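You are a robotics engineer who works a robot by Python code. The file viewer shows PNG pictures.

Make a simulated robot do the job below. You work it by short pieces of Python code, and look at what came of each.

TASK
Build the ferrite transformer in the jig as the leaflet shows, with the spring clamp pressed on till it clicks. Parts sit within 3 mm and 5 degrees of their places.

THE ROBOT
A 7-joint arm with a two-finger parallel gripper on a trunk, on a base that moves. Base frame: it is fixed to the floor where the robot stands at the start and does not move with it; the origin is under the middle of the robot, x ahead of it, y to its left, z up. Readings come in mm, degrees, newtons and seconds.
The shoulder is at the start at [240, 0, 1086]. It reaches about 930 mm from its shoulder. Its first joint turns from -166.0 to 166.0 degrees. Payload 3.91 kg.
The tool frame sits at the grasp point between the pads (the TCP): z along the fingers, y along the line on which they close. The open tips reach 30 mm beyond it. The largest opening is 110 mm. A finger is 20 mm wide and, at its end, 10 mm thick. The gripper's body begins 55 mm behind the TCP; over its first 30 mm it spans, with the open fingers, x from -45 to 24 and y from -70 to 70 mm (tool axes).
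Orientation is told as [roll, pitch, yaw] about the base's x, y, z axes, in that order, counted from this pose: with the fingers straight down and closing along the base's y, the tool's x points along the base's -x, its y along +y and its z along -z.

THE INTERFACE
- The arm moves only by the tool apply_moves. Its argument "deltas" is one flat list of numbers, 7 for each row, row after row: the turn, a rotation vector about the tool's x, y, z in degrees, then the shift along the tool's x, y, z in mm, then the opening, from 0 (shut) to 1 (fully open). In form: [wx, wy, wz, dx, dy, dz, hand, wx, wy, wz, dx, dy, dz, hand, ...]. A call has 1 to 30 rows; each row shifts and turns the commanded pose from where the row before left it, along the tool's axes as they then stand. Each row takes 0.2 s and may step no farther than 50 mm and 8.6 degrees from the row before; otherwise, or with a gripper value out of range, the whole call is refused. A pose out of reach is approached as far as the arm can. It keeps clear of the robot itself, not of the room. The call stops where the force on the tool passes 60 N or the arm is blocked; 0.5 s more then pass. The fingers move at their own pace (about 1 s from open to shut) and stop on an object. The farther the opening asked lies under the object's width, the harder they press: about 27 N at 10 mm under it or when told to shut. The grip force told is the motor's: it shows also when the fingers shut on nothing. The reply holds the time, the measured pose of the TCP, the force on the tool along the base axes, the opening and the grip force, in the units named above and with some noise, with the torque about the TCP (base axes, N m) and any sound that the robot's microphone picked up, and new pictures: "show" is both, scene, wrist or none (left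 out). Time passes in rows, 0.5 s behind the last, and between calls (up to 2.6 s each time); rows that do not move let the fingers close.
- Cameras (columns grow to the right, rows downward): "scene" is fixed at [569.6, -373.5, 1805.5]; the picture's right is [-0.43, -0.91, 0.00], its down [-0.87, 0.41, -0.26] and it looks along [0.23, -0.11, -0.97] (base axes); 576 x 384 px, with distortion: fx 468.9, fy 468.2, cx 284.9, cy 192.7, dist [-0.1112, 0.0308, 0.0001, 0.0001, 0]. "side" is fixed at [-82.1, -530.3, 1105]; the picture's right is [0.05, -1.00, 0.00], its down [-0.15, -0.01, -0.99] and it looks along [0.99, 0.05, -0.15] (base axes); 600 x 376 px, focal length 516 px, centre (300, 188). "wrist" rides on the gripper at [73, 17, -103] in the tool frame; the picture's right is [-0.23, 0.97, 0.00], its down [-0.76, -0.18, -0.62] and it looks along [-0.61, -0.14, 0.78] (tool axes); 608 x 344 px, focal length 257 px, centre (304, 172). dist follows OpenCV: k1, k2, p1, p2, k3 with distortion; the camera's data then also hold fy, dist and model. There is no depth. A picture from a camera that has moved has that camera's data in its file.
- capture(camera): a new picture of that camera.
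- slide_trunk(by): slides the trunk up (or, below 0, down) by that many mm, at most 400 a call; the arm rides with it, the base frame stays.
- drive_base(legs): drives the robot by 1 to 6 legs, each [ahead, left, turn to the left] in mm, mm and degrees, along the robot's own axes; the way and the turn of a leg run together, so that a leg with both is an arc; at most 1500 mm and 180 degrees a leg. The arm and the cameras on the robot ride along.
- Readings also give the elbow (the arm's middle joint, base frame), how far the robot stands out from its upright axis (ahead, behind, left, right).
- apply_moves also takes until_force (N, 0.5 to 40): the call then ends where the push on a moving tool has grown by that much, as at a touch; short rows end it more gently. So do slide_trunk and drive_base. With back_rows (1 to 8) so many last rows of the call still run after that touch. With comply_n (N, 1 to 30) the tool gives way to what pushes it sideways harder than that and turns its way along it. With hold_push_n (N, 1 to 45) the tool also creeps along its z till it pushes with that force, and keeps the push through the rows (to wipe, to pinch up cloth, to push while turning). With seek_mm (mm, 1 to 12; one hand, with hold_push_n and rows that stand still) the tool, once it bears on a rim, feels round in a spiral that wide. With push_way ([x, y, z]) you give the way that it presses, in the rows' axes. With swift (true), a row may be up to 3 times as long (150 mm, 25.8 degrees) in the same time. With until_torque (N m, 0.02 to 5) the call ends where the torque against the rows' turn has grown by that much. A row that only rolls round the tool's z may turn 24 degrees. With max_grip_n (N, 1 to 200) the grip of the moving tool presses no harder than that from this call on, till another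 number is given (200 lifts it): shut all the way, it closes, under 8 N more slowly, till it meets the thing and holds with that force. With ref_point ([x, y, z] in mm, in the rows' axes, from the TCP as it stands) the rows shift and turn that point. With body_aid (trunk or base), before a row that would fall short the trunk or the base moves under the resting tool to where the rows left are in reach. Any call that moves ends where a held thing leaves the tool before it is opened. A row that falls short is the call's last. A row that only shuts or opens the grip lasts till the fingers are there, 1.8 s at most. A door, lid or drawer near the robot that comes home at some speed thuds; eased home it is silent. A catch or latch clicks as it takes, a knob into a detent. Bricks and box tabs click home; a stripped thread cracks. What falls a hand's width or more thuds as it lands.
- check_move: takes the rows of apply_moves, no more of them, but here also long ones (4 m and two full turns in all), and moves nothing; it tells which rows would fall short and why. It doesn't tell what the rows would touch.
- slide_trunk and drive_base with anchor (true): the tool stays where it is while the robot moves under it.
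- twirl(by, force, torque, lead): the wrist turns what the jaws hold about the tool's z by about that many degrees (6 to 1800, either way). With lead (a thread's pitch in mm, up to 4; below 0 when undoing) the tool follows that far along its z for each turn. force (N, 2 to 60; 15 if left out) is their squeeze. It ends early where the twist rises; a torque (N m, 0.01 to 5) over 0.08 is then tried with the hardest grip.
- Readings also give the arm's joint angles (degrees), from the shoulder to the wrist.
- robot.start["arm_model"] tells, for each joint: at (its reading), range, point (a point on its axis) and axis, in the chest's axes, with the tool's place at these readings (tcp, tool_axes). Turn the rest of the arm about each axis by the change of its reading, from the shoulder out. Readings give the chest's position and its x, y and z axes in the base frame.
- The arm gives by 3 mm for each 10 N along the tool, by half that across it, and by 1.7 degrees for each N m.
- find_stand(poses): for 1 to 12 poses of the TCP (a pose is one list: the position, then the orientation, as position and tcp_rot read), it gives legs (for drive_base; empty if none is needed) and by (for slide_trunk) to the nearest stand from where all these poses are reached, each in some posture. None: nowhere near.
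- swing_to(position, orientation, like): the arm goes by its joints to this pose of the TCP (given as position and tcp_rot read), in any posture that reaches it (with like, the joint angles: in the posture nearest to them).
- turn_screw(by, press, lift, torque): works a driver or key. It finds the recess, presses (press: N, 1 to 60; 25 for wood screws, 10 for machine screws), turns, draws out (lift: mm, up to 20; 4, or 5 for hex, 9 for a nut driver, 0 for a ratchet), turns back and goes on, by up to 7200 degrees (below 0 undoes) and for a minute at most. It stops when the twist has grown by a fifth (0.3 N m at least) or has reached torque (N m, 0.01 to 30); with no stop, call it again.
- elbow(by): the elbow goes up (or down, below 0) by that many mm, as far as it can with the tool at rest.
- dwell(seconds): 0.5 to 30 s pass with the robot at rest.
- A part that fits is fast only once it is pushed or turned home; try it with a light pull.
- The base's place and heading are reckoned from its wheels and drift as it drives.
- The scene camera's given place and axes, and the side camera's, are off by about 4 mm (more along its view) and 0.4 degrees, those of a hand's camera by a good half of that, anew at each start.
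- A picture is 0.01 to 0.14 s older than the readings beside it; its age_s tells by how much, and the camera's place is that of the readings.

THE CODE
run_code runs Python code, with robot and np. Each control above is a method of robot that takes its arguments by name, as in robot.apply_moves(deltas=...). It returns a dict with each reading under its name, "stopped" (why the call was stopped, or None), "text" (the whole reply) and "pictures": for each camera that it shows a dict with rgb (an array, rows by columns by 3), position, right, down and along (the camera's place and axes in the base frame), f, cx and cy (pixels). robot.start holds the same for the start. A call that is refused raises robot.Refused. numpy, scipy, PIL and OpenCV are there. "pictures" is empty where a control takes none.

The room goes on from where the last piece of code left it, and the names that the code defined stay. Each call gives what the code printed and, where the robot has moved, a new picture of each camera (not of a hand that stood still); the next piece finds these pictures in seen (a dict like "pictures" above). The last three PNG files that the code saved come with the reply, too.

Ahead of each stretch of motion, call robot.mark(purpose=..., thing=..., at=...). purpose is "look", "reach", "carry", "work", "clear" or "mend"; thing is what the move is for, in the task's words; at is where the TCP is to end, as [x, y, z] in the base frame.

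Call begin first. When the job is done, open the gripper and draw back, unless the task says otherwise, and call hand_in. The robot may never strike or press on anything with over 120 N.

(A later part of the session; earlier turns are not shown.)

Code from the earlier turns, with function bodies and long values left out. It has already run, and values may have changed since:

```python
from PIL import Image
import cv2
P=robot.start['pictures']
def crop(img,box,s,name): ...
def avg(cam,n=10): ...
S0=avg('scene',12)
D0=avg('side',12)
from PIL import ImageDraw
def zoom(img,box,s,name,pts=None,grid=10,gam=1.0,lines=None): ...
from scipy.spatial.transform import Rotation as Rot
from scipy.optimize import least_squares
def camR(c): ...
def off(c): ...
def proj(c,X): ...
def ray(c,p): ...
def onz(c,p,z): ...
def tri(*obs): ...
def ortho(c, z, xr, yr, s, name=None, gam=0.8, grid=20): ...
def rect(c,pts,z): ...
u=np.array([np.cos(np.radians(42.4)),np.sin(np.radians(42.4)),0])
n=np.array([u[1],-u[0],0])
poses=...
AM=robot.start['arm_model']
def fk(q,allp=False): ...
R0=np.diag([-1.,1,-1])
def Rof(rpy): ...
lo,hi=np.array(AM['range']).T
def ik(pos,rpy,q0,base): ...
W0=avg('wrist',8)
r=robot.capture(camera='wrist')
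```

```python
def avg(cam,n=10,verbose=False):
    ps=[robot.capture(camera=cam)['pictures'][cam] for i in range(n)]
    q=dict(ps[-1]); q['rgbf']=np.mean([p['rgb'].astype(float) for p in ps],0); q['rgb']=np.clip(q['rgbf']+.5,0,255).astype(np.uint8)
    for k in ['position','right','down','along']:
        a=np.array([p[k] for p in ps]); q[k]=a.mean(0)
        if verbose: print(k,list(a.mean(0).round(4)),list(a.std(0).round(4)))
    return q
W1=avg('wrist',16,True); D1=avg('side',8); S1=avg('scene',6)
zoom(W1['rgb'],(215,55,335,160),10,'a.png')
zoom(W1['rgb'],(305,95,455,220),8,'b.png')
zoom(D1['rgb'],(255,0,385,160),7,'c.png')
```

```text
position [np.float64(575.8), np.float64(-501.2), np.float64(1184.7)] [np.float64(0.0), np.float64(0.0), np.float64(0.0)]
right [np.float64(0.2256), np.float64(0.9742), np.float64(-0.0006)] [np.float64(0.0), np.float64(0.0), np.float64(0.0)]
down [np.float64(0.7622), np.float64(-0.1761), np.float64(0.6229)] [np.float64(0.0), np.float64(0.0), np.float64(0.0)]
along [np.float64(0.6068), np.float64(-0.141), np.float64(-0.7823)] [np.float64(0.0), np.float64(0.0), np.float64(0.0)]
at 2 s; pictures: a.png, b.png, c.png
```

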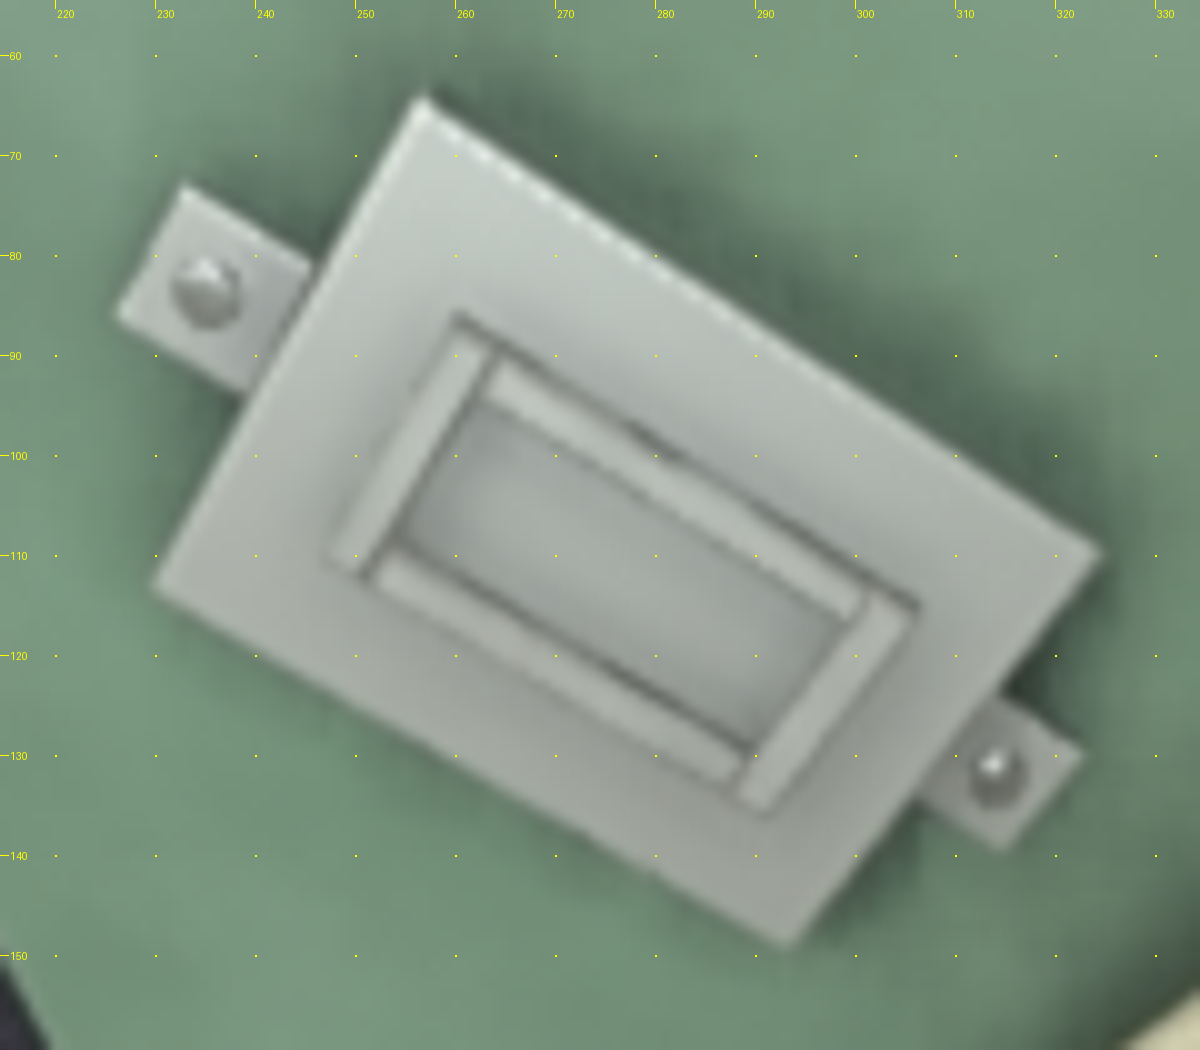

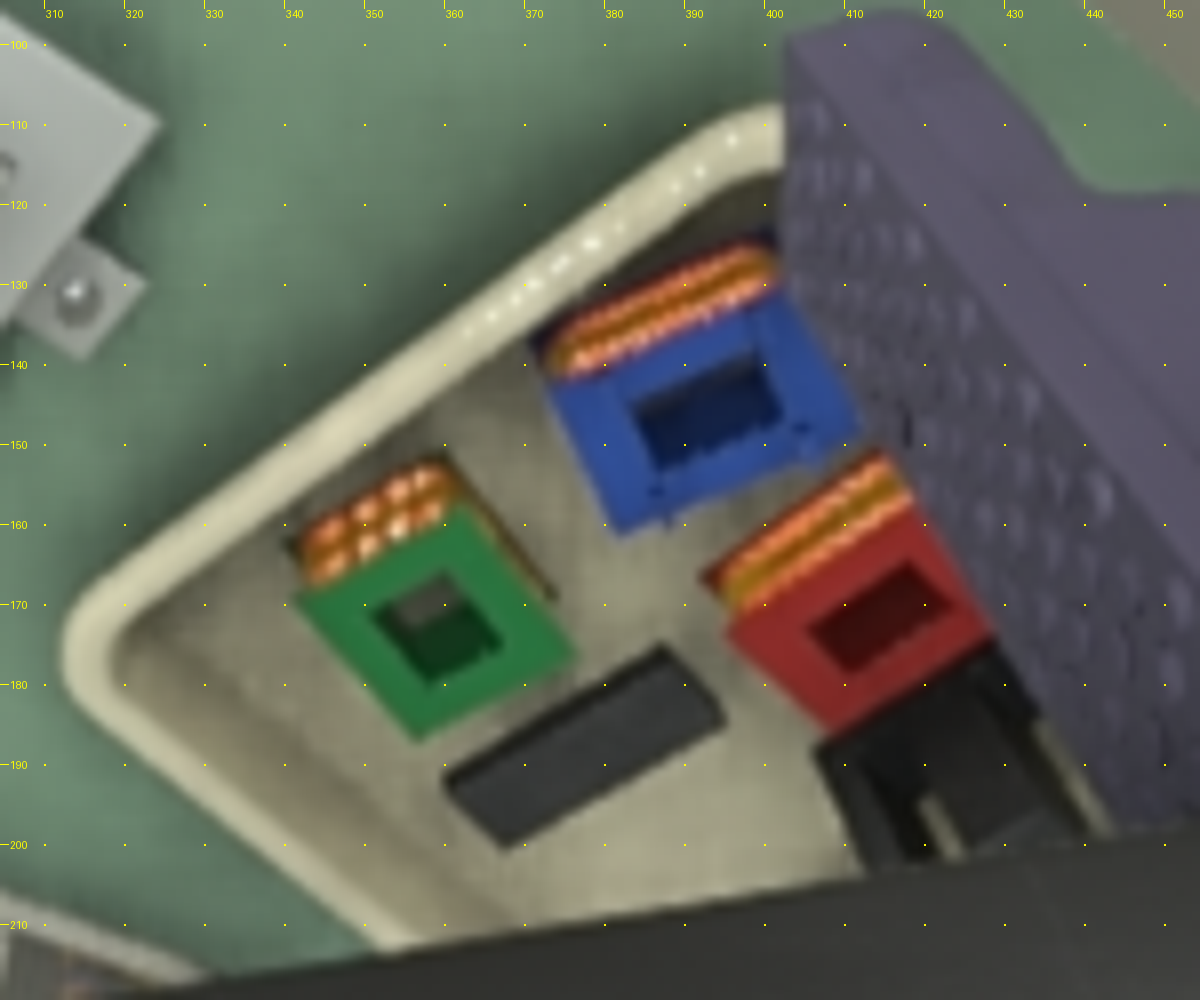

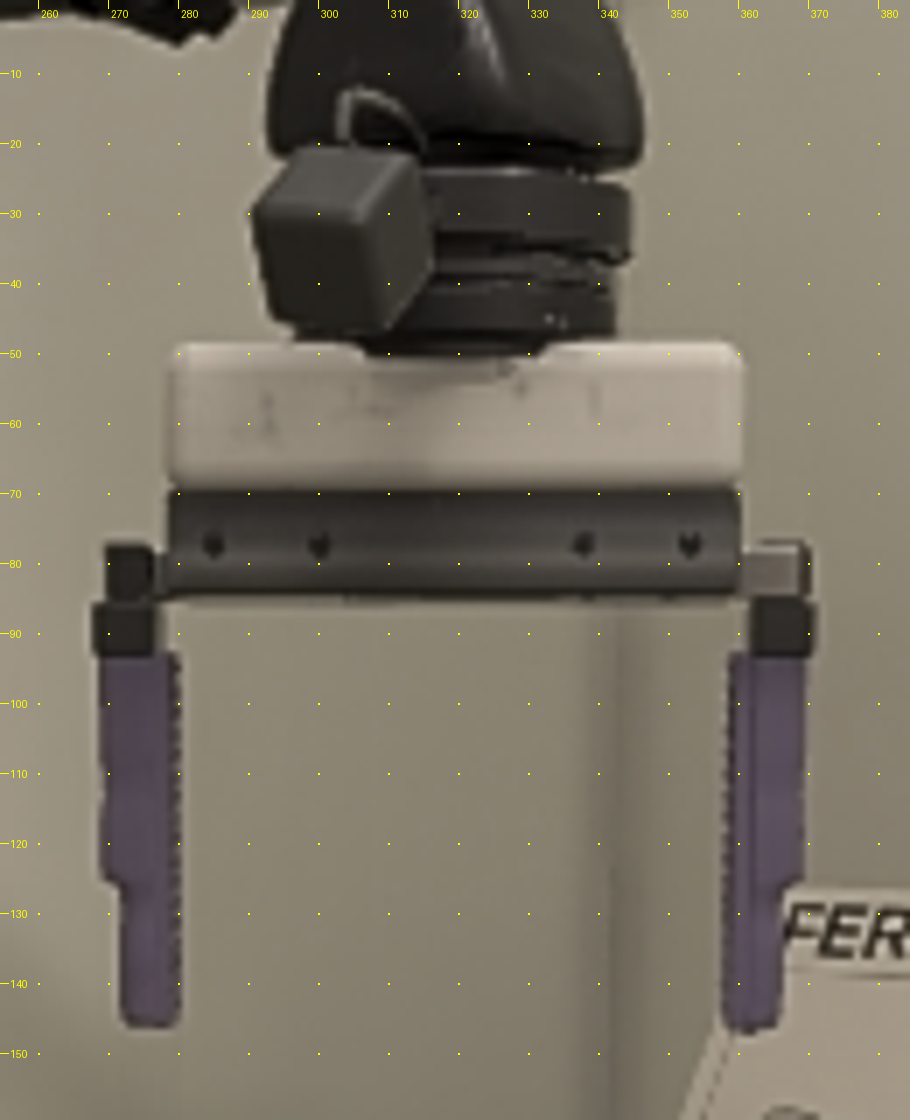

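```python
from scipy.ndimage import map_coordinates
def edge_pts(c,a,b,w=2.5,trim=0.15,step=1.5,chan=None,sign=0,minmag=3):
    """subpixel edge points near the image segment a-b"""
    img=c['rgbf']; a=np.array(a,float);b=np.array(b,float);L=np.linalg.norm(b-a);t=(b-a)/L;nn=np.array([-t[1],t[0]])
    out=[];s=np.arange(-w-1,w+1.01,.1)
    for l in np.arange(L*trim,L*(1-trim),step):
        p=a+t*l
        if not(3<p[0]<img.shape[1]-4 and 3<p[1]<img.shape[0]-4): continue
        prof=0
        for dl in(-.6,0,.6):
            Q=p+t*dl+s[:,None]*nn
            x0,y0=np.maximum(np.floor(p-w-8).astype(int),0)
            sub=img[y0:y0+int(2*w+18),x0:x0+int(2*w+18)]
            prof=prof+np.stack([map_coordinates(sub[...,k],[Q[:,1]-y0,Q[:,0]-x0],order=3,mode='nearest') for k in range(3)],1)/3
        g=prof[10:]-prof[:-10]; ss=s[5:-5]
        if chan is None: m=np.linalg.norm(g,axis=1)
        else:
            m=g@np.array(chan,float); m=np.abs(m) if sign==0 else m*sign
        i=np.argmax(m)
        if abs(ss[i])>w or m[i]<minmag: continue
        out.append(p+ss[i]*nn)
    return np.array(out).reshape(-1,2)
def fitline(p):
    l=cv2.fitLine(p.astype(np.float32),cv2.DIST_HUBER,0.3,.01,.01).ravel().astype(float)
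    return np.cross([l[2],l[3],1],[l[2]+l[0],l[3]+l[1],1])
def quad(c,pts,**k):
    pts=np.array(pts,float);N=len(pts)
    for it in range(2):
        L=[fitline(edge_pts(c,pts[i],pts[(i+1)%N],**k)) for i in range(N)]
        X=[np.cross(L[i-1],L[i]) for i in range(N)]
        pts=np.array([x[:2]/x[2] for x in X])
    return pts
j1=quad(W1,[(256.5,63.5),(325,109.7),(293.3,149.5),(229.3,113.3)],chan=[1,0,0])
print(j1)
for z in(812,814,816): print(rect(W1,j1,z))
js=quad(S0,[(359.2,229),(307.3,208.3),(322.2,171.9),(372.8,191.7)],chan=[1,0,0]); print(rect(S0,js,814))
print('green',rect(W1,[(356.7,187.3),(376.7,176.5),(362,157.3),(341,169)],827))
print('bar',rect(W1,[(367.7,201),(395.3,184.5),(388,176.7),(360,193.5)],814))
LOG=[]
CMD={'p':np.array([649.3,-518.7,1082.3]),'R':Rof([0,0,0.1]),'g':1.0}
def rows_for(poses,p=None,R=None):
    p=CMD['p'].copy() if p is None else p;R=CMD['R'].copy() if R is None else R;out=[]
    for P_,R_,g in poses:
        w=Rot.from_matrix(R.T@R_).as_rotvec(degrees=True); d=R.T@(P_-p)
        out+=[*w,*d,g]; p,R=P_,R_
    return [float(x) for x in out]
def yawof(R): return Rot.from_matrix(R@R0.T).as_euler('xyz',degrees=True)
from scipy.interpolate import PchipInterpolator
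def path(wps,v=40,w=7.5,nmin=2):
    """wps: (x,y,z,yaw,opening mm); smooth path from the commanded pose"""
    K=np.array([[*CMD['p'],yawof(CMD['R'])[2],CMD['g']*110]]+[list(x) for x in wps],float)
    d=np.maximum(np.maximum(np.linalg.norm(np.diff(K[:,:3],axis=0),axis=1)/v,np.abs(np.diff(K[:,3]))/w),1e-3)
    s=np.r_[0,np.cumsum(d)];F=PchipInterpolator(s,K)
    N=max(nmin,int(np.ceil(s[-1]))+1)
    while True:
        wt=np.ones(N)
        if N>=3: wt[0]=wt[-1]=.5
        Q=F(np.cumsum(wt)/wt.sum()*s[-1]);D=np.diff(np.vstack([K[0],Q]),axis=0)
        if np.linalg.norm(D[:,:3],axis=1).max()<49 and np.abs(D[:,3]).max()<8.5: break
        N+=1
    return [(q[:3],Rof([0,0,q[3]]),float(np.clip(q[4]/110,0,1))) for q in Q]
def brief(r):
    print('\n'.join(l for l in r['text'].split('\n') if not l.startswith(('elbow','robot x','stands','chest axes'))))
def run(poses,**k):
    r=robot.apply_moves(deltas=rows_for(poses),**k)
    CMD['p'],CMD['R'],CMD['g']=poses[-1][0].copy(),poses[-1][1].copy(),poses[-1][2]
    c=robot.capture(camera='wrist')['pictures']['wrist']
    LOG.append((dict(CMD),r,{k:v for k,v in c.items() if k!='rgb'})); brief(r); print('cmd',CMD['p'],yawof(CMD['R']),'stopped',r['stopped']); return r
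pp=path([(735,-560,960,-15,110),(935,-345,915,-54,50)])
print(len(pp),robot.check_move(deltas=rows_for(pp))['text'])
```

```text
[[256.25  64.31]
 [324.87 109.66]
 [293.4  149.53]
 [229.36 113.36]]
(array([ 738.8 , -581.91,  812.  ]), [119.9, 90.0, 120.1, 89.7], np.float64(42.5), np.float64(-47.4))
(array([ 737.92, -581.48,  814.  ]), [119.3, 89.5, 119.4, 89.2], np.float64(42.5), np.float64(-47.4))
(array([ 737.05, -581.04,  816.  ]), [118.6, 89.0, 118.8, 88.7], np.float64(42.5), np.float64(-47.4))
(array([ 742.55, -588.96,  814.  ]), [119.6, 89.5, 119.7, 89.6], np.float64(42.3), np.float64(-47.7))
green (array([ 878.73, -469.53,  827.  ]), [42.0, 53.5, 42.0, 54.7], np.float64(114.9), np.float64(-155.5))
bar (array([ 938.77, -437.5 ,  814.  ]), [64.1, 26.5, 63.5, 27.9], np.float64(120.4), np.float64(-150.9))
15 every row is in reach
at 2 s; pictures: scene, wrist, side
```

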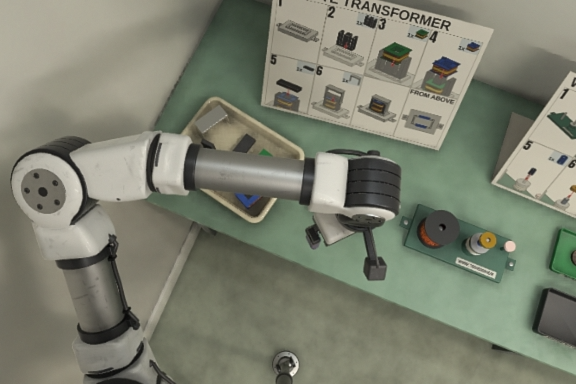

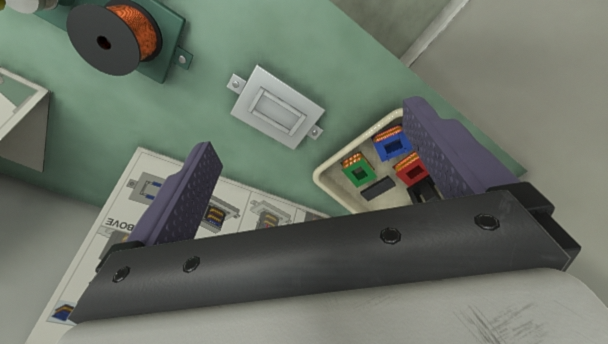

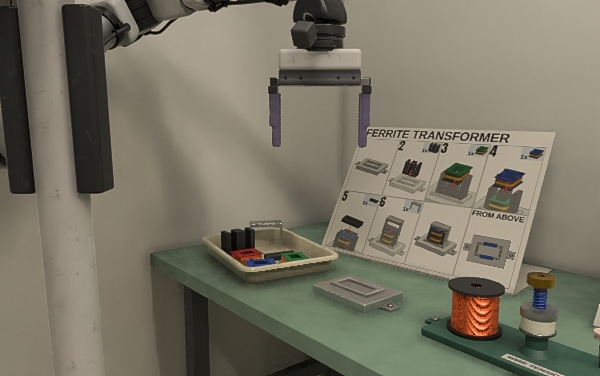

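```python
robot.mark(purpose='reach',thing='E core',at=[948,-347,915])
r=run(path([(948,-347,915,-53.8,56)]))
W2=avg('wrist',8,True); D2=avg('side',6)
zoom(W2['rgb'],(0,0,608,344),2.4,'a.png',grid=50,gam=.7)
```

```text
time_s: 4.1
position: [771.5, -449.7, 1012.5]
tcp_rot: [0.0, 0.1, -22.5]
wrist_force: [-0.2, -0.9, -0.4]
torque: [0.04, -0.02, 0.04]
gripper_width: 75.0
finger_force: 0.1
joint angles: [-8.4, 102.7, 76.7, 117.8, 72.3, 95.5, 90.9]
joints allow a turn about the tool's z of: [80.0, -270.0]
the forearm leant on something, up to 26 N
trunk travel left (down, up): [-601.0, 82.0]
chest position: [422.3, -122.6, 1085.1]
stops so far: 1
stopped in row 7: the arm was blocked (forearm on something outside); the commanded pose is now the measured one
cmd [ 948. -347.  915.] [  0.    0.  -53.8] stopped stopped in row 7: the arm was blocked (forearm on something outside); the commanded pose is now the measured one
position [np.float64(709.5), np.float64(-405.6), np.float64(1115.4)] [np.float64(0.0), np.float64(0.0), np.float64(0.0)]
right [np.float64(0.5842), np.float64(0.8116), np.float64(-0.0008)] [np.float64(0.0), np.float64(0.0), np.float64(0.0)]
down [np.float64(0.638), np.float64(-0.4586), np.float64(0.6187)] [np.float64(0.0), np.float64(0.0), np.float64(0.0)]
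along [np.float64(0.5018), np.float64(-0.3618), np.float64(-0.7857)] [np.float64(0.0), np.float64(0.0), np.float64(0.0)]
at 4 s; pictures: scene, wrist, side, a.png
```

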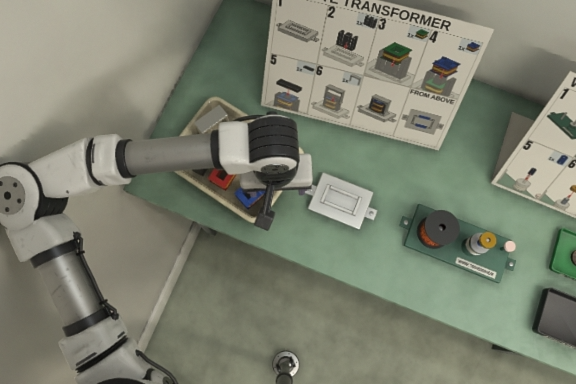

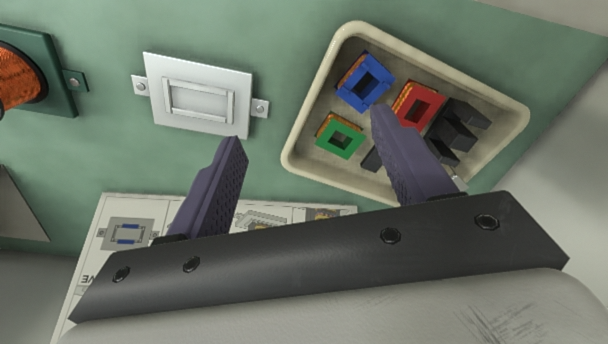

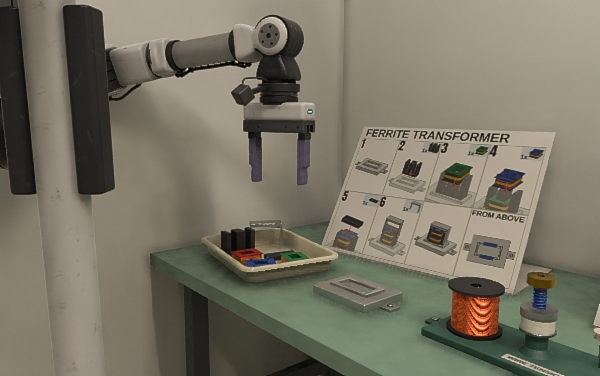

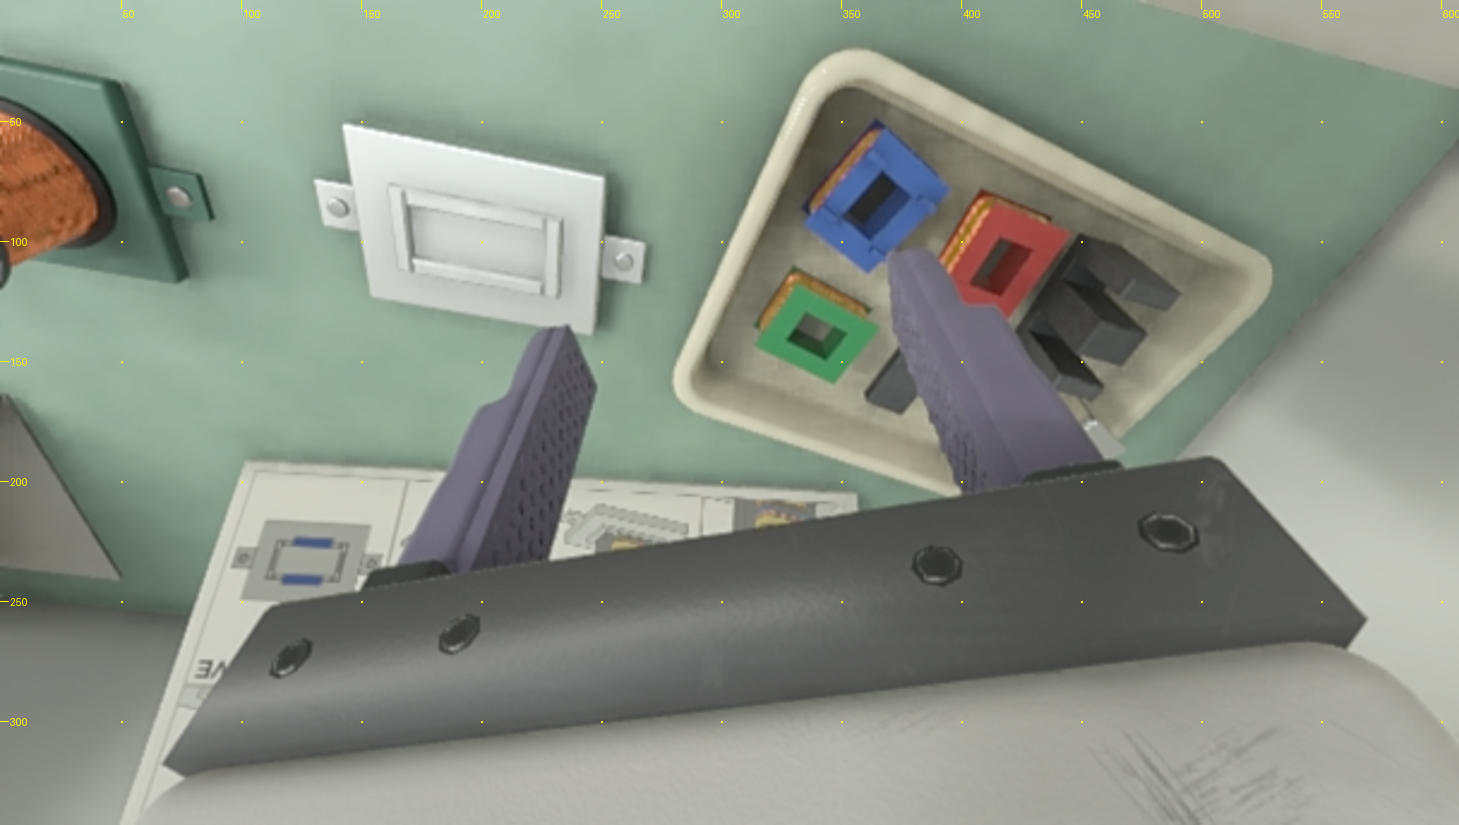

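```python
print(r['text']); print('elbow u',np.array(r['elbow'])@u)
CMD['p']=np.array(r['position'],float);CMD['R']=Rof(r['tcp_rot']);CMD['g']=75/110
for p in [(607,58),(490,190)]:
    X=onz(W2,p,800); print('table end',X@u,X@n)
for p in [(607,36),(500,6)]:
    X=onz(W2,p,800); print('table edge',X@u,X@n)
def elb(q,base):
    Rb=Rot.from_euler('z',base[2],degrees=True).as_matrix()
    ch=np.array([base[0],base[1],base[3]])+Rb@np.array([140,0,0])
    return ch+Rb@fk(q,True)[2][3]
def family(pos,rpy,base):
    Rb=Rot.from_euler('z',base[2],degrees=True).as_matrix()
    ch=np.array([base[0],base[1],base[3]])+Rb@np.array([140,0,0])
    p=Rb.T@(np.array(pos)-ch);A=Rb.T@Rof(rpy);out=[]
    q=np.array([-8,102,70,110,72,95,60.-rpy[2]])
    for j3 in (65,80,95,110,125,140):
        def f(q):
            T,B=fk(q); return np.r_[T-p,300*Rot.from_matrix(B@A.T).as_rotvec(),(q[2]-j3)]
        s=least_squares(f,np.clip(q,lo+.1,hi-.1),bounds=(lo,hi),max_nfev=30)
        if np.linalg.norm(s.fun)<1: q=s.x; e=elb(q,base); out.append((j3,round(e@u),round(e[2]),round(q[1]),round(q[6])))
    return out
tests=[[948,-347,865,0,0,-54],[1012,-398,880,0,0,14],[739,-582,880,0,0,42],[835,-409,840,0,0,17]]
for base in [(284,-122,0,1086),(284,-122,0,1160),(260,-270,0,1086)]:
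    print(base,np.array(base[:2])@u[:2],np.array(base[:2])@n[:2])
    for t in tests: print('  ',t,family(t[:3],t[3:],base))
print(family(r['position'],r['tcp_rot'],(284,-122,0,1086)))
```

```text
time_s: 4.1
position: [771.5, -449.7, 1012.5]
tcp_rot: [0.0, 0.1, -22.5]
wrist_force: [-0.2, -0.9, -0.4]
torque: [0.04, -0.02, 0.04]
gripper_width: 75.0
finger_force: 0.1
joint angles: [-8.4, 102.7, 76.7, 117.8, 72.3, 95.5, 90.9]
elbow: [872.3, -101.9, 1170.6]
joints allow a turn about the tool's z of: [80.0, -270.0]
the forearm leant on something, up to 26 N
trunk travel left (down, up): [-601.0, 82.0]
robot x, y, heading: [284.2, -122.6, 0.1]
stands out: [660.0, 340.0, 340.0, 389.0]
chest position: [422.3, -122.6, 1085.1]
chest axes: [[1.0, 0.0019, 0.0009], [-0.0019, 1.0, 0.001], [-0.0009, -0.001, 1.0]]
stops so far: 1
stopped in row 7: the arm was blocked (forearm on something outside); the commanded pose is now the measured one
elbow u 575.443180333177
table end 610.7760407543763 784.8968922387828
table end 611.2058519074942 995.5789045643473
table edge 589.6989486953772 765.9110119157114
table edge 455.5931588055691 765.521312078214
(284, -122, 0, 1086) 127.45642545253675 281.5934296301353
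   [948, -347, 865, 0, 0, -54] [(80, 625, 989, 73, 154), (95, 639, 1106, 94, 152), (110, 609, 1211, 112, 155)]
   [1012, -398, 880, 0, 0, 14] [(65, 573, 960, 67, 97), (80, 603, 1030, 80, 93), (95, 608, 1113, 95, 92), (110, 585, 1189, 109, 95), (125, 547, 1246, 120, 101)]
   [739, -582, 880, 0, 0, 42] [(80, 466, 1015, 78, 23), (95, 473, 1120, 96, 22), (110, 442, 1214, 113, 26)]
   [835, -409, 840, 0, 0, 17] [(80, 579, 928, 63, 66), (95, 614, 1068, 88, 61), (110, 581, 1202, 111, 62)]
(284, -122, 0, 1160) 127.45642545253675 281.5934296301353
   [948, -347, 865, 0, 0, -54] [(80, 594, 983, 60, 160), (95, 634, 1087, 79, 153), (110, 629, 1200, 98, 152), (125, 588, 1284, 113, 155), (140, 537, 1335, 123, 163)]
   [1012, -398, 880, 0, 0, 14] [(65, 552, 981, 58, 101), (80, 589, 1042, 70, 95), (95, 606, 1121, 84, 92), (110, 596, 1200, 98, 93), (125, 564, 1263, 110, 97), (140, 522, 1306, 118, 104)]
   [739, -582, 880, 0, 0, 42] [(80, 454, 1014, 65, 27), (95, 473, 1112, 83, 23), (110, 453, 1212, 100, 22), (125, 406, 1287, 114, 27), (140, 352, 1334, 123, 35)]
   [835, -409, 840, 0, 0, 17] [(80, 528, 913, 46, 77), (95, 596, 1025, 68, 65), (110, 603, 1167, 93, 59), (125, 553, 1273, 111, 59), (140, 489, 1333, 123, 64)]
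(260, -270, 0, 1086) 9.936743915124467 374.7015627407567
   [948, -347, 865, 0, 0, -54] [(80, 532, 979, 72, 170), (95, 548, 1107, 94, 168), (110, 520, 1223, 114, 171)]
   [1012, -398, 880, 0, 0, 14] [(65, 503, 946, 65, 109), (80, 532, 1021, 79, 104), (95, 538, 1117, 96, 103), (110, 514, 1205, 111, 107), (125, 475, 1265, 123, 114)]
   [739, -582, 880, 0, 0, 42] [(80, 452, 975, 71, 24), (95, 468, 1141, 99, 23), (110, 408, 1273, 123, 29)]
   [835, -409, 840, 0, 0, 17] [(95, 546, 1054, 85, 75), (110, 516, 1222, 114, 75)]
[(65, 557, 1062, 84, 86), (80, 571, 1206, 109, 92)]
at 4 s; pictures: none, as the robot has not moved
```

```python
tests=[[948,-347,870,0,0,36],[1012,-398,880,0,0,14],[739,-582,880,0,0,42],[739,-582,880,0,0,132],[739,-582,920,0,0,-47.6],[835,-409,840,0,0,17],[880,-469,840,0,0,114]]
for t in tests: print('  ',t,family(t[:3],t[3:],(205,-285,0,1086)))
robot.mark(purpose='mend',thing='stand farther from the wall, to reach the E core',at=[692,-612,1012])
r=robot.drive_base(legs=[[-79,-163,0]])
print(r['text'])
W3=avg('wrist',8,True); D3=avg('side',6)
```

```text
[948, -347, 870, 0, 0, 36] [(80, 487, 1004, 76, 87), (95, 496, 1109, 94, 86), (110, 475, 1205, 111, 89), (125, 437, 1269, 124, 96)]
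   [1012, -398, 880, 0, 0, 14] [(65, 455, 969, 69, 117), (80, 478, 1034, 81, 113), (95, 482, 1111, 94, 112), (110, 465, 1182, 107, 115), (125, 435, 1235, 118, 121)]
   [739, -582, 880, 0, 0, 42] [(80, 422, 985, 73, 34), (95, 436, 1136, 98, 33), (110, 383, 1260, 121, 38)]
   [739, -582, 880, 0, 0, 132] [(80, 422, 985, 73, -56), (95, 436, 1136, 98, -57), (110, 383, 1260, 121, -52)]
   [739, -582, 920, 0, 0, -47.6] [(80, 434, 1051, 83, 122), (95, 423, 1202, 109, 125)]
   [835, -409, 840, 0, 0, 17] [(80, 455, 919, 61, 90), (95, 496, 1065, 87, 84), (110, 472, 1207, 112, 85)]
   [880, -469, 840, 0, 0, 114] [(80, 458, 956, 68, -8), (95, 484, 1073, 88, -12), (110, 462, 1186, 108, -10), (125, 415, 1261, 122, -4)]
time_s: 6.0
position: [692.8, -605.6, 1013.1]
tcp_rot: [0.0, 0.2, -22.4]
wrist_force: [0.3, 0.7, 0.3]
torque: [-0.02, 0.01, 0.04]
gripper_width: 75.0
finger_force: 0.0
joint angles: [-8.4, 102.8, 76.7, 117.8, 72.2, 95.5, 90.8]
elbow: [790.3, -263.1, 1175.2]
the forearm leant on something, up to 15 N
trunk travel left (down, up): [-600.0, 82.0]
robot x, y, heading: [199.2, -282.0, 0.1]
stands out: [661.0, 340.0, 340.0, 388.0]
chest position: [344.4, -279.6, 1085.7]
chest axes: [[1.0, 0.001, -0.0003], [-0.001, 1.0, -0.0004], [0.0003, 0.0004, 1.0]]
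stops so far: 1
position [np.float64(632.3), np.float64(-562.1), np.float64(1115.4)] [np.float64(0.0), np.float64(0.0), np.float64(0.0)]
right [np.float64(0.5822), np.float64(0.8131), np.float64(-0.0019)] [np.float64(0.0), np.float64(0.0), np.float64(0.0)]
down [np.float64(0.6388), np.float64(-0.4558), np.float64(0.6198)] [np.float64(0.0), np.float64(0.0), np.float64(0.0)]
along [np.float64(0.5031), np.float64(-0.3621), np.float64(-0.7848)] [np.float64(0.0), np.float64(0.0), np.float64(0.0)]
at 6 s; pictures: scene, wrist, side
```

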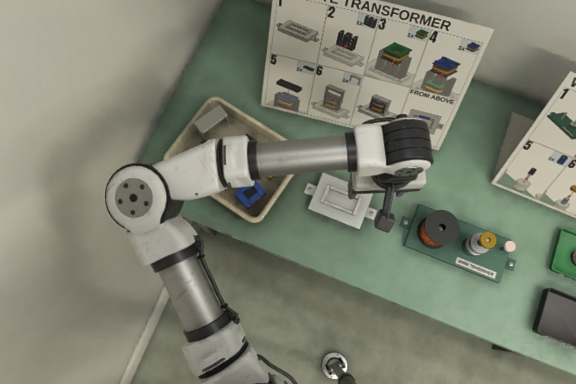

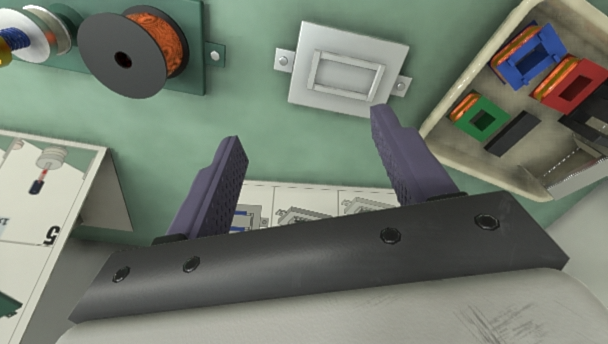

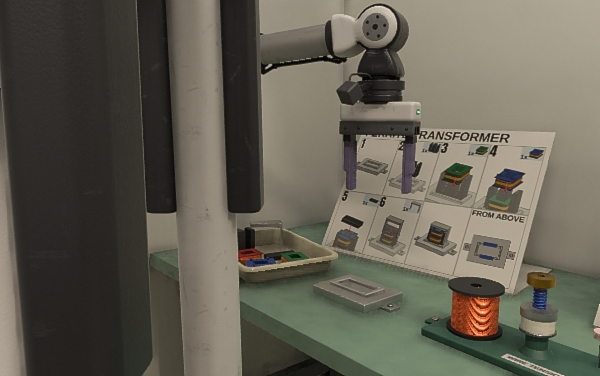

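```python
def boxc(cx,cy,yaw,L,Wd,z):
    a=np.radians(yaw);e1=np.array([np.cos(a),np.sin(a),0]);e2=np.array([-e1[1],e1[0],0]);c=np.array([cx,cy,z])
    return np.array([c+e1*L/2*i+e2*Wd/2*j for i,j in[(-1,1),(1,1),(1,-1),(-1,-1)]])
j2=quad(W2,[(142.5,51),(251.5,73),(246.5,138.5),(153,122.5)],chan=[1,0,0],trim=.2)
j3=quad(W3,[(302,21),(410,46),(381,119),(287,101)],chan=[1,0,0],trim=.2)
for c,j in((W2,j2),(W3,j3)):
    for z in(811,813): print(rect(c,j,z))
zoom(W3['rgb'],(265,10,420,130),8,'a.png',pts=j3)
zoom(W2['rgb'],(410,85,505,195),10,'b.png',gam=.55)
```

```text
(array([ 737.73, -583.97,  811.  ]), [120.1, 90.1, 120.9, 90.4], np.float64(42.6), np.float64(-47.3))
(array([ 737.55, -582.8 ,  813.  ]), [119.3, 89.5, 120.1, 89.8], np.float64(42.6), np.float64(-47.3))
(array([ 739.42, -581.17,  811.  ]), [120.1, 90.0, 120.7, 89.9], np.float64(42.5), np.float64(-47.5))
(array([ 738.71, -581.05,  813.  ]), [119.3, 89.4, 119.9, 89.3], np.float64(42.5), np.float64(-47.5))
at 6 s; pictures: a.png, b.png
```

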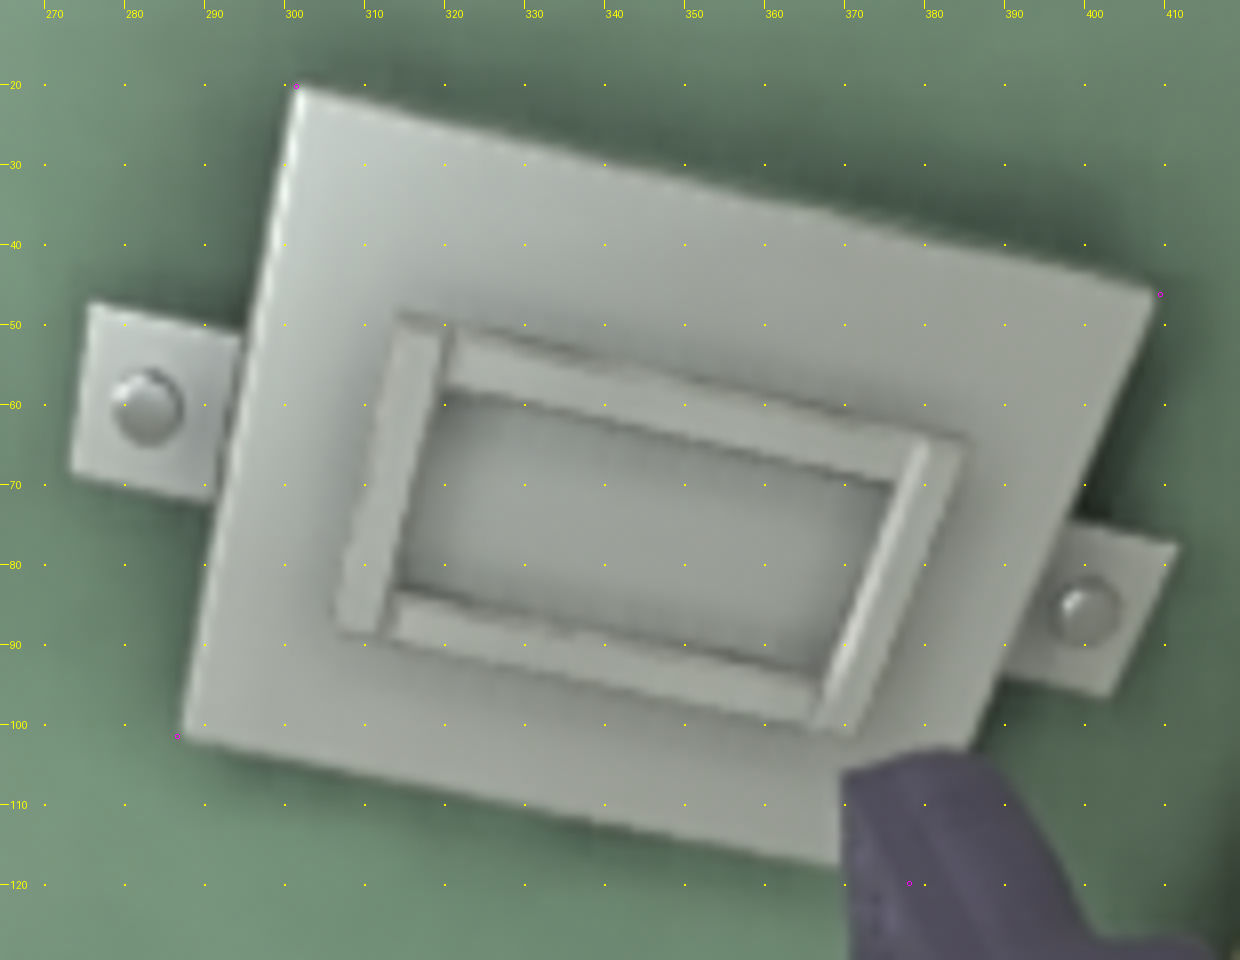

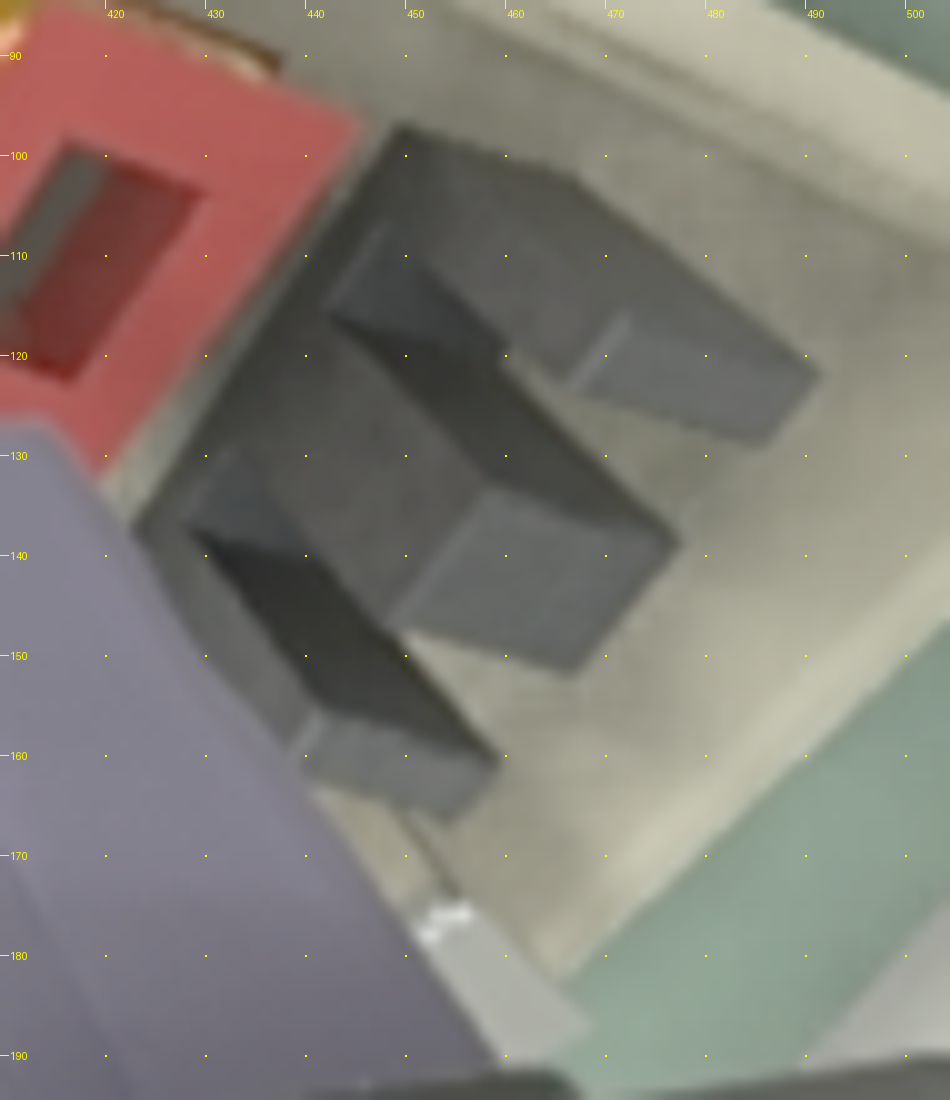

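```python
for z in (855,858): print(rect(W2,[(472,115.3),(491.7,122),(454.5,167.3),(437.5,161)],z))
print(rect(W2,[(458,132.7),(477.5,138.7),(466.5,152.3),(447.5,146.7)],857))
CMD['p']=np.array([693.3,-606.1,1012.8]);CMD['R']=Rof([0,0.1,-22.5])
def run(poses,**k):
    r=robot.apply_moves(deltas=rows_for(poses),**k)
    CMD['p'],CMD['R'],CMD['g']=poses[-1][0].copy(),poses[-1][1].copy(),poses[-1][2]
    c=robot.capture(camera='wrist')['pictures']['wrist']
    LOG.append((dict(CMD),r,{k:v for k,v in c.items() if k!='rgb'})); brief(r)
    print('cmd',CMD['p'],yawof(CMD['R']),'elbow u',round(np.array(r['elbow'])@u),'z',r['elbow'][2],'stopped',r['stopped']); return r
pp=path([(948,-347,912,36,84)])
print(len(pp),robot.check_move(deltas=rows_for(pp))['text'])
robot.mark(purpose='reach',thing='E core',at=[948,-347,912])
r=run(pp)
W4=avg('wrist',8,True); D4=avg('side',6)
zoom(W4['rgb'],(200,0,420,200),6,'a.png',grid=10,gam=.6)
```

```text
(array([ 951.  , -346.98,  855.  ]), [26.6, 66.3, 26.7, 64.5], np.float64(34.5), np.float64(-51.9))
(array([ 948.21, -347.65,  858.  ]), [26.3, 65.6, 26.4, 63.8], np.float64(34.5), np.float64(-51.9))
(array([ 948.61, -347.87,  857.  ]), [26.8, 19.7, 26.9, 19.7], np.float64(37.0), np.float64(-51.6))
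11 every row is in reach
time_s: 8.8
position: [944.2, -346.6, 910.8]
tcp_rot: [0.2, 0.4, 36.0]
wrist_force: [1.1, 0.0, 0.8]
torque: [-0.01, -0.01, 0.0]
gripper_width: 84.0
finger_force: 0.1
joint angles: [-43.3, 94.3, 89.1, 101.8, 85.2, 90.1, 85.7]
joints allow a turn about the tool's z of: [80.0, -260.0]
trunk travel left (down, up): [-600.0, 82.0]
chest position: [343.5, -280.0, 1085.9]
stops so far: 1
cmd [ 948. -347.  912.] [ 0.  0. 36.] elbow u 501 z 1113.0 stopped None
position [np.float64(876.5), np.float64(-376.5), np.float64(1013.6)] [np.float64(0.0), np.float64(0.0), np.float64(0.0)]
right [np.float64(-0.3877), np.float64(0.9217), np.float64(0.0027)] [np.float64(0.0), np.float64(0.0), np.float64(0.0)]
down [np.float64(0.7255), np.float64(0.3034), np.float64(0.6178)] [np.float64(0.0), np.float64(0.0), np.float64(0.0)]
along [np.float64(0.5686), np.float64(0.2415), np.float64(-0.7864)] [np.float64(0.0), np.float64(0.0), np.float64(0.0)]
at 9 s; pictures: scene, wrist, side, a.png
```

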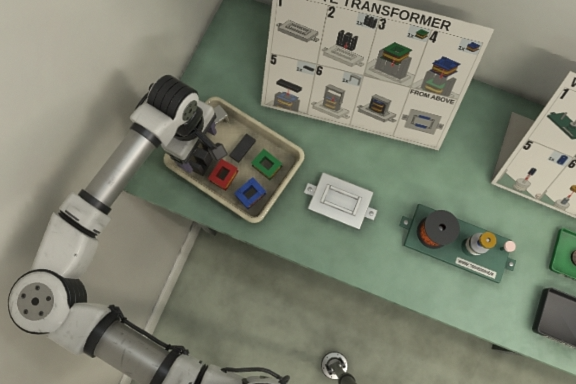

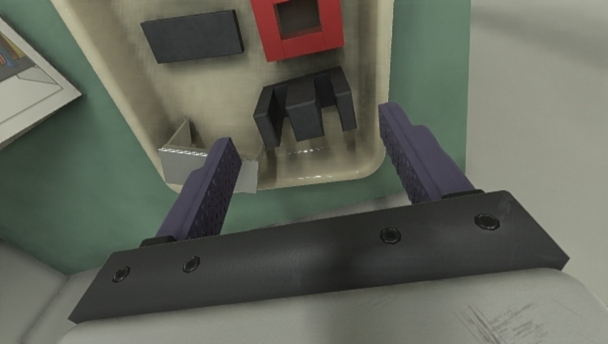

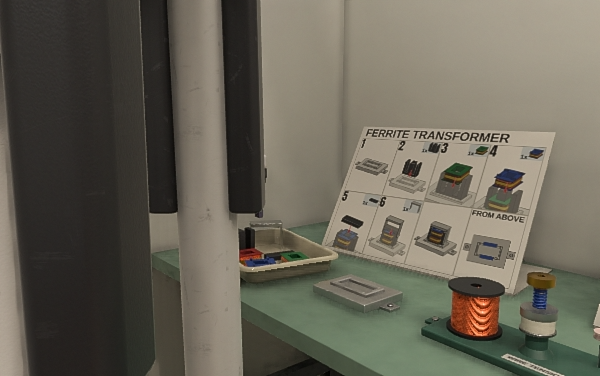

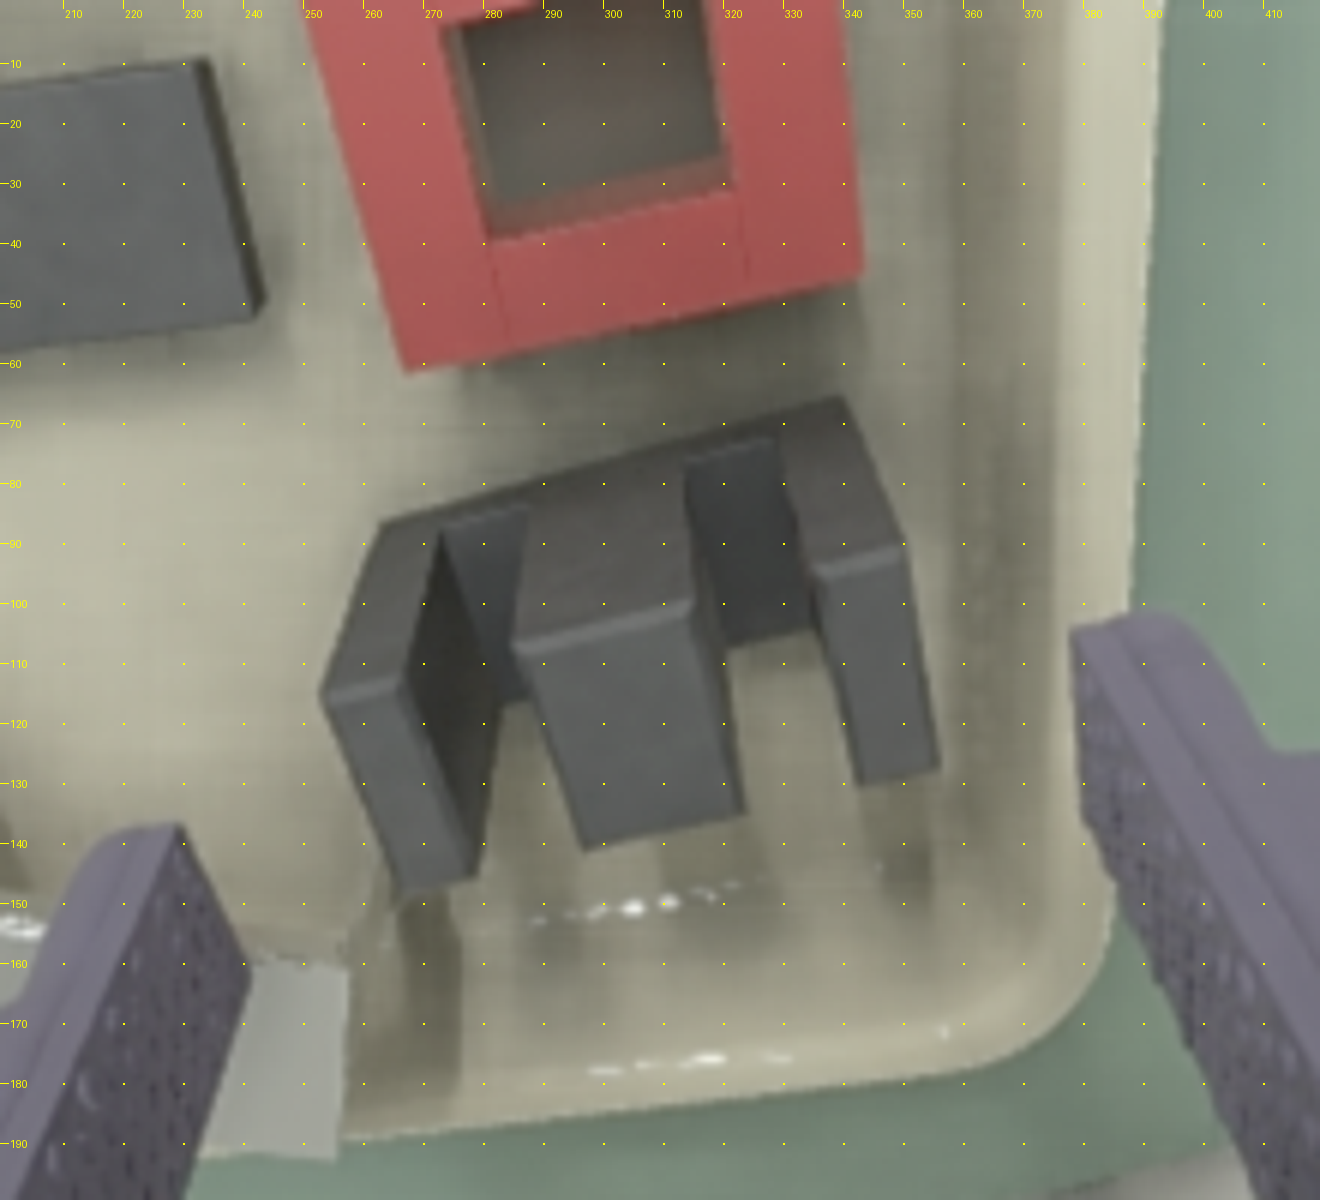

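```python
RC=np.array([[-0.2275,0.9738,0],[-0.7606,-0.1777,-0.6244],[-0.608,-0.1421,0.7811]]);a_,s_,b_=np.linalg.svd(RC);RC=a_@b_
PC=np.array([73.03,17.06,-102.6])
def toolpose(c):
    R=camR(c).T@RC; return c['position']-R@PC,R
def fkpose(r):
    T,A=fk(np.array(r['joint angles']));C=np.array(r['chest axes']).T
    return np.array(r['chest position'])+C@T,C@A
for c in (W0,W1,W2,W3,W4):
    p,R=toolpose(c);print(p,yawof(R))
for rr in (robot.start,LOG[0][1],LOG[1][1]):
    p,R=fkpose(rr);print('fk',p,yawof(R),rr['position'],rr['tcp_rot'])
HE=np.zeros(6)
def tcam(c=None,he=None):
    he=HE if he is None else he
    R=RC@Rot.from_rotvec(he[3:],degrees=True).as_matrix().T
    d={} if c is None else dict(c)
    d.update(position=PC+he[:3],right=R[0],down=R[1],along=R[2],f=257.,cx=304.,cy=172.);return d
def fing_lines(w,hw=10,zt=30):
    L=[]
    for s in(-1,1):
        y=s*w/2
        L+=[((hw,y,zt),(-hw,y,zt)),((hw,y,zt),(hw,y,-35)),((-hw,y,zt),(-hw,y,-15)),((hw,y,zt),(hw,y+s*10,zt))]
    return np.array(L,float)
def plines(c,L): return [proj(c,l) for l in L]
zoom(W4['rgb'],(150,125,260,250),9,'a.png',gam=.6,lines=plines(tcam(),fing_lines(84)))
zoom(W4['rgb'],(365,90,485,215),9,'b.png',gam=.6,lines=plines(tcam(),fing_lines(84)))
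zoom(W0['rgb'],(100,80,540,290),3,'c.png',gam=.6,lines=plines(tcam(),fing_lines(110)),grid=50)
```

```text
[ 366.92 -398.47 1081.89] [-0.01  0.01  0.01]
[ 648.66 -518.13 1081.96] [-0.01  0.11  0.11]
[ 769.71 -449.03 1012.25] [  0.06   0.42 -22.59]
[ 692.67 -605.57 1012.36] [ -0.03   0.35 -22.45]
[ 944.71 -347.5   910.37] [ 0.26  0.44 35.97]
fk [ 367.47 -397.5  1082.04] [ 0.   -0.02  0.01] [367.5, -396.5, 1083.3] [0.0, 0.0, -0.1]
fk [ 771.85 -448.91 1012.27] [  0.05   0.18 -22.55] [771.5, -449.7, 1012.5] [0.0, 0.1, -22.5]
fk [ 945.46 -348.21  911.19] [ 0.12  0.4  35.81] [944.2, -346.6, 910.8] [0.2, 0.4, 36.0]
at 9 s; pictures: a.png, b.png, c.png
```

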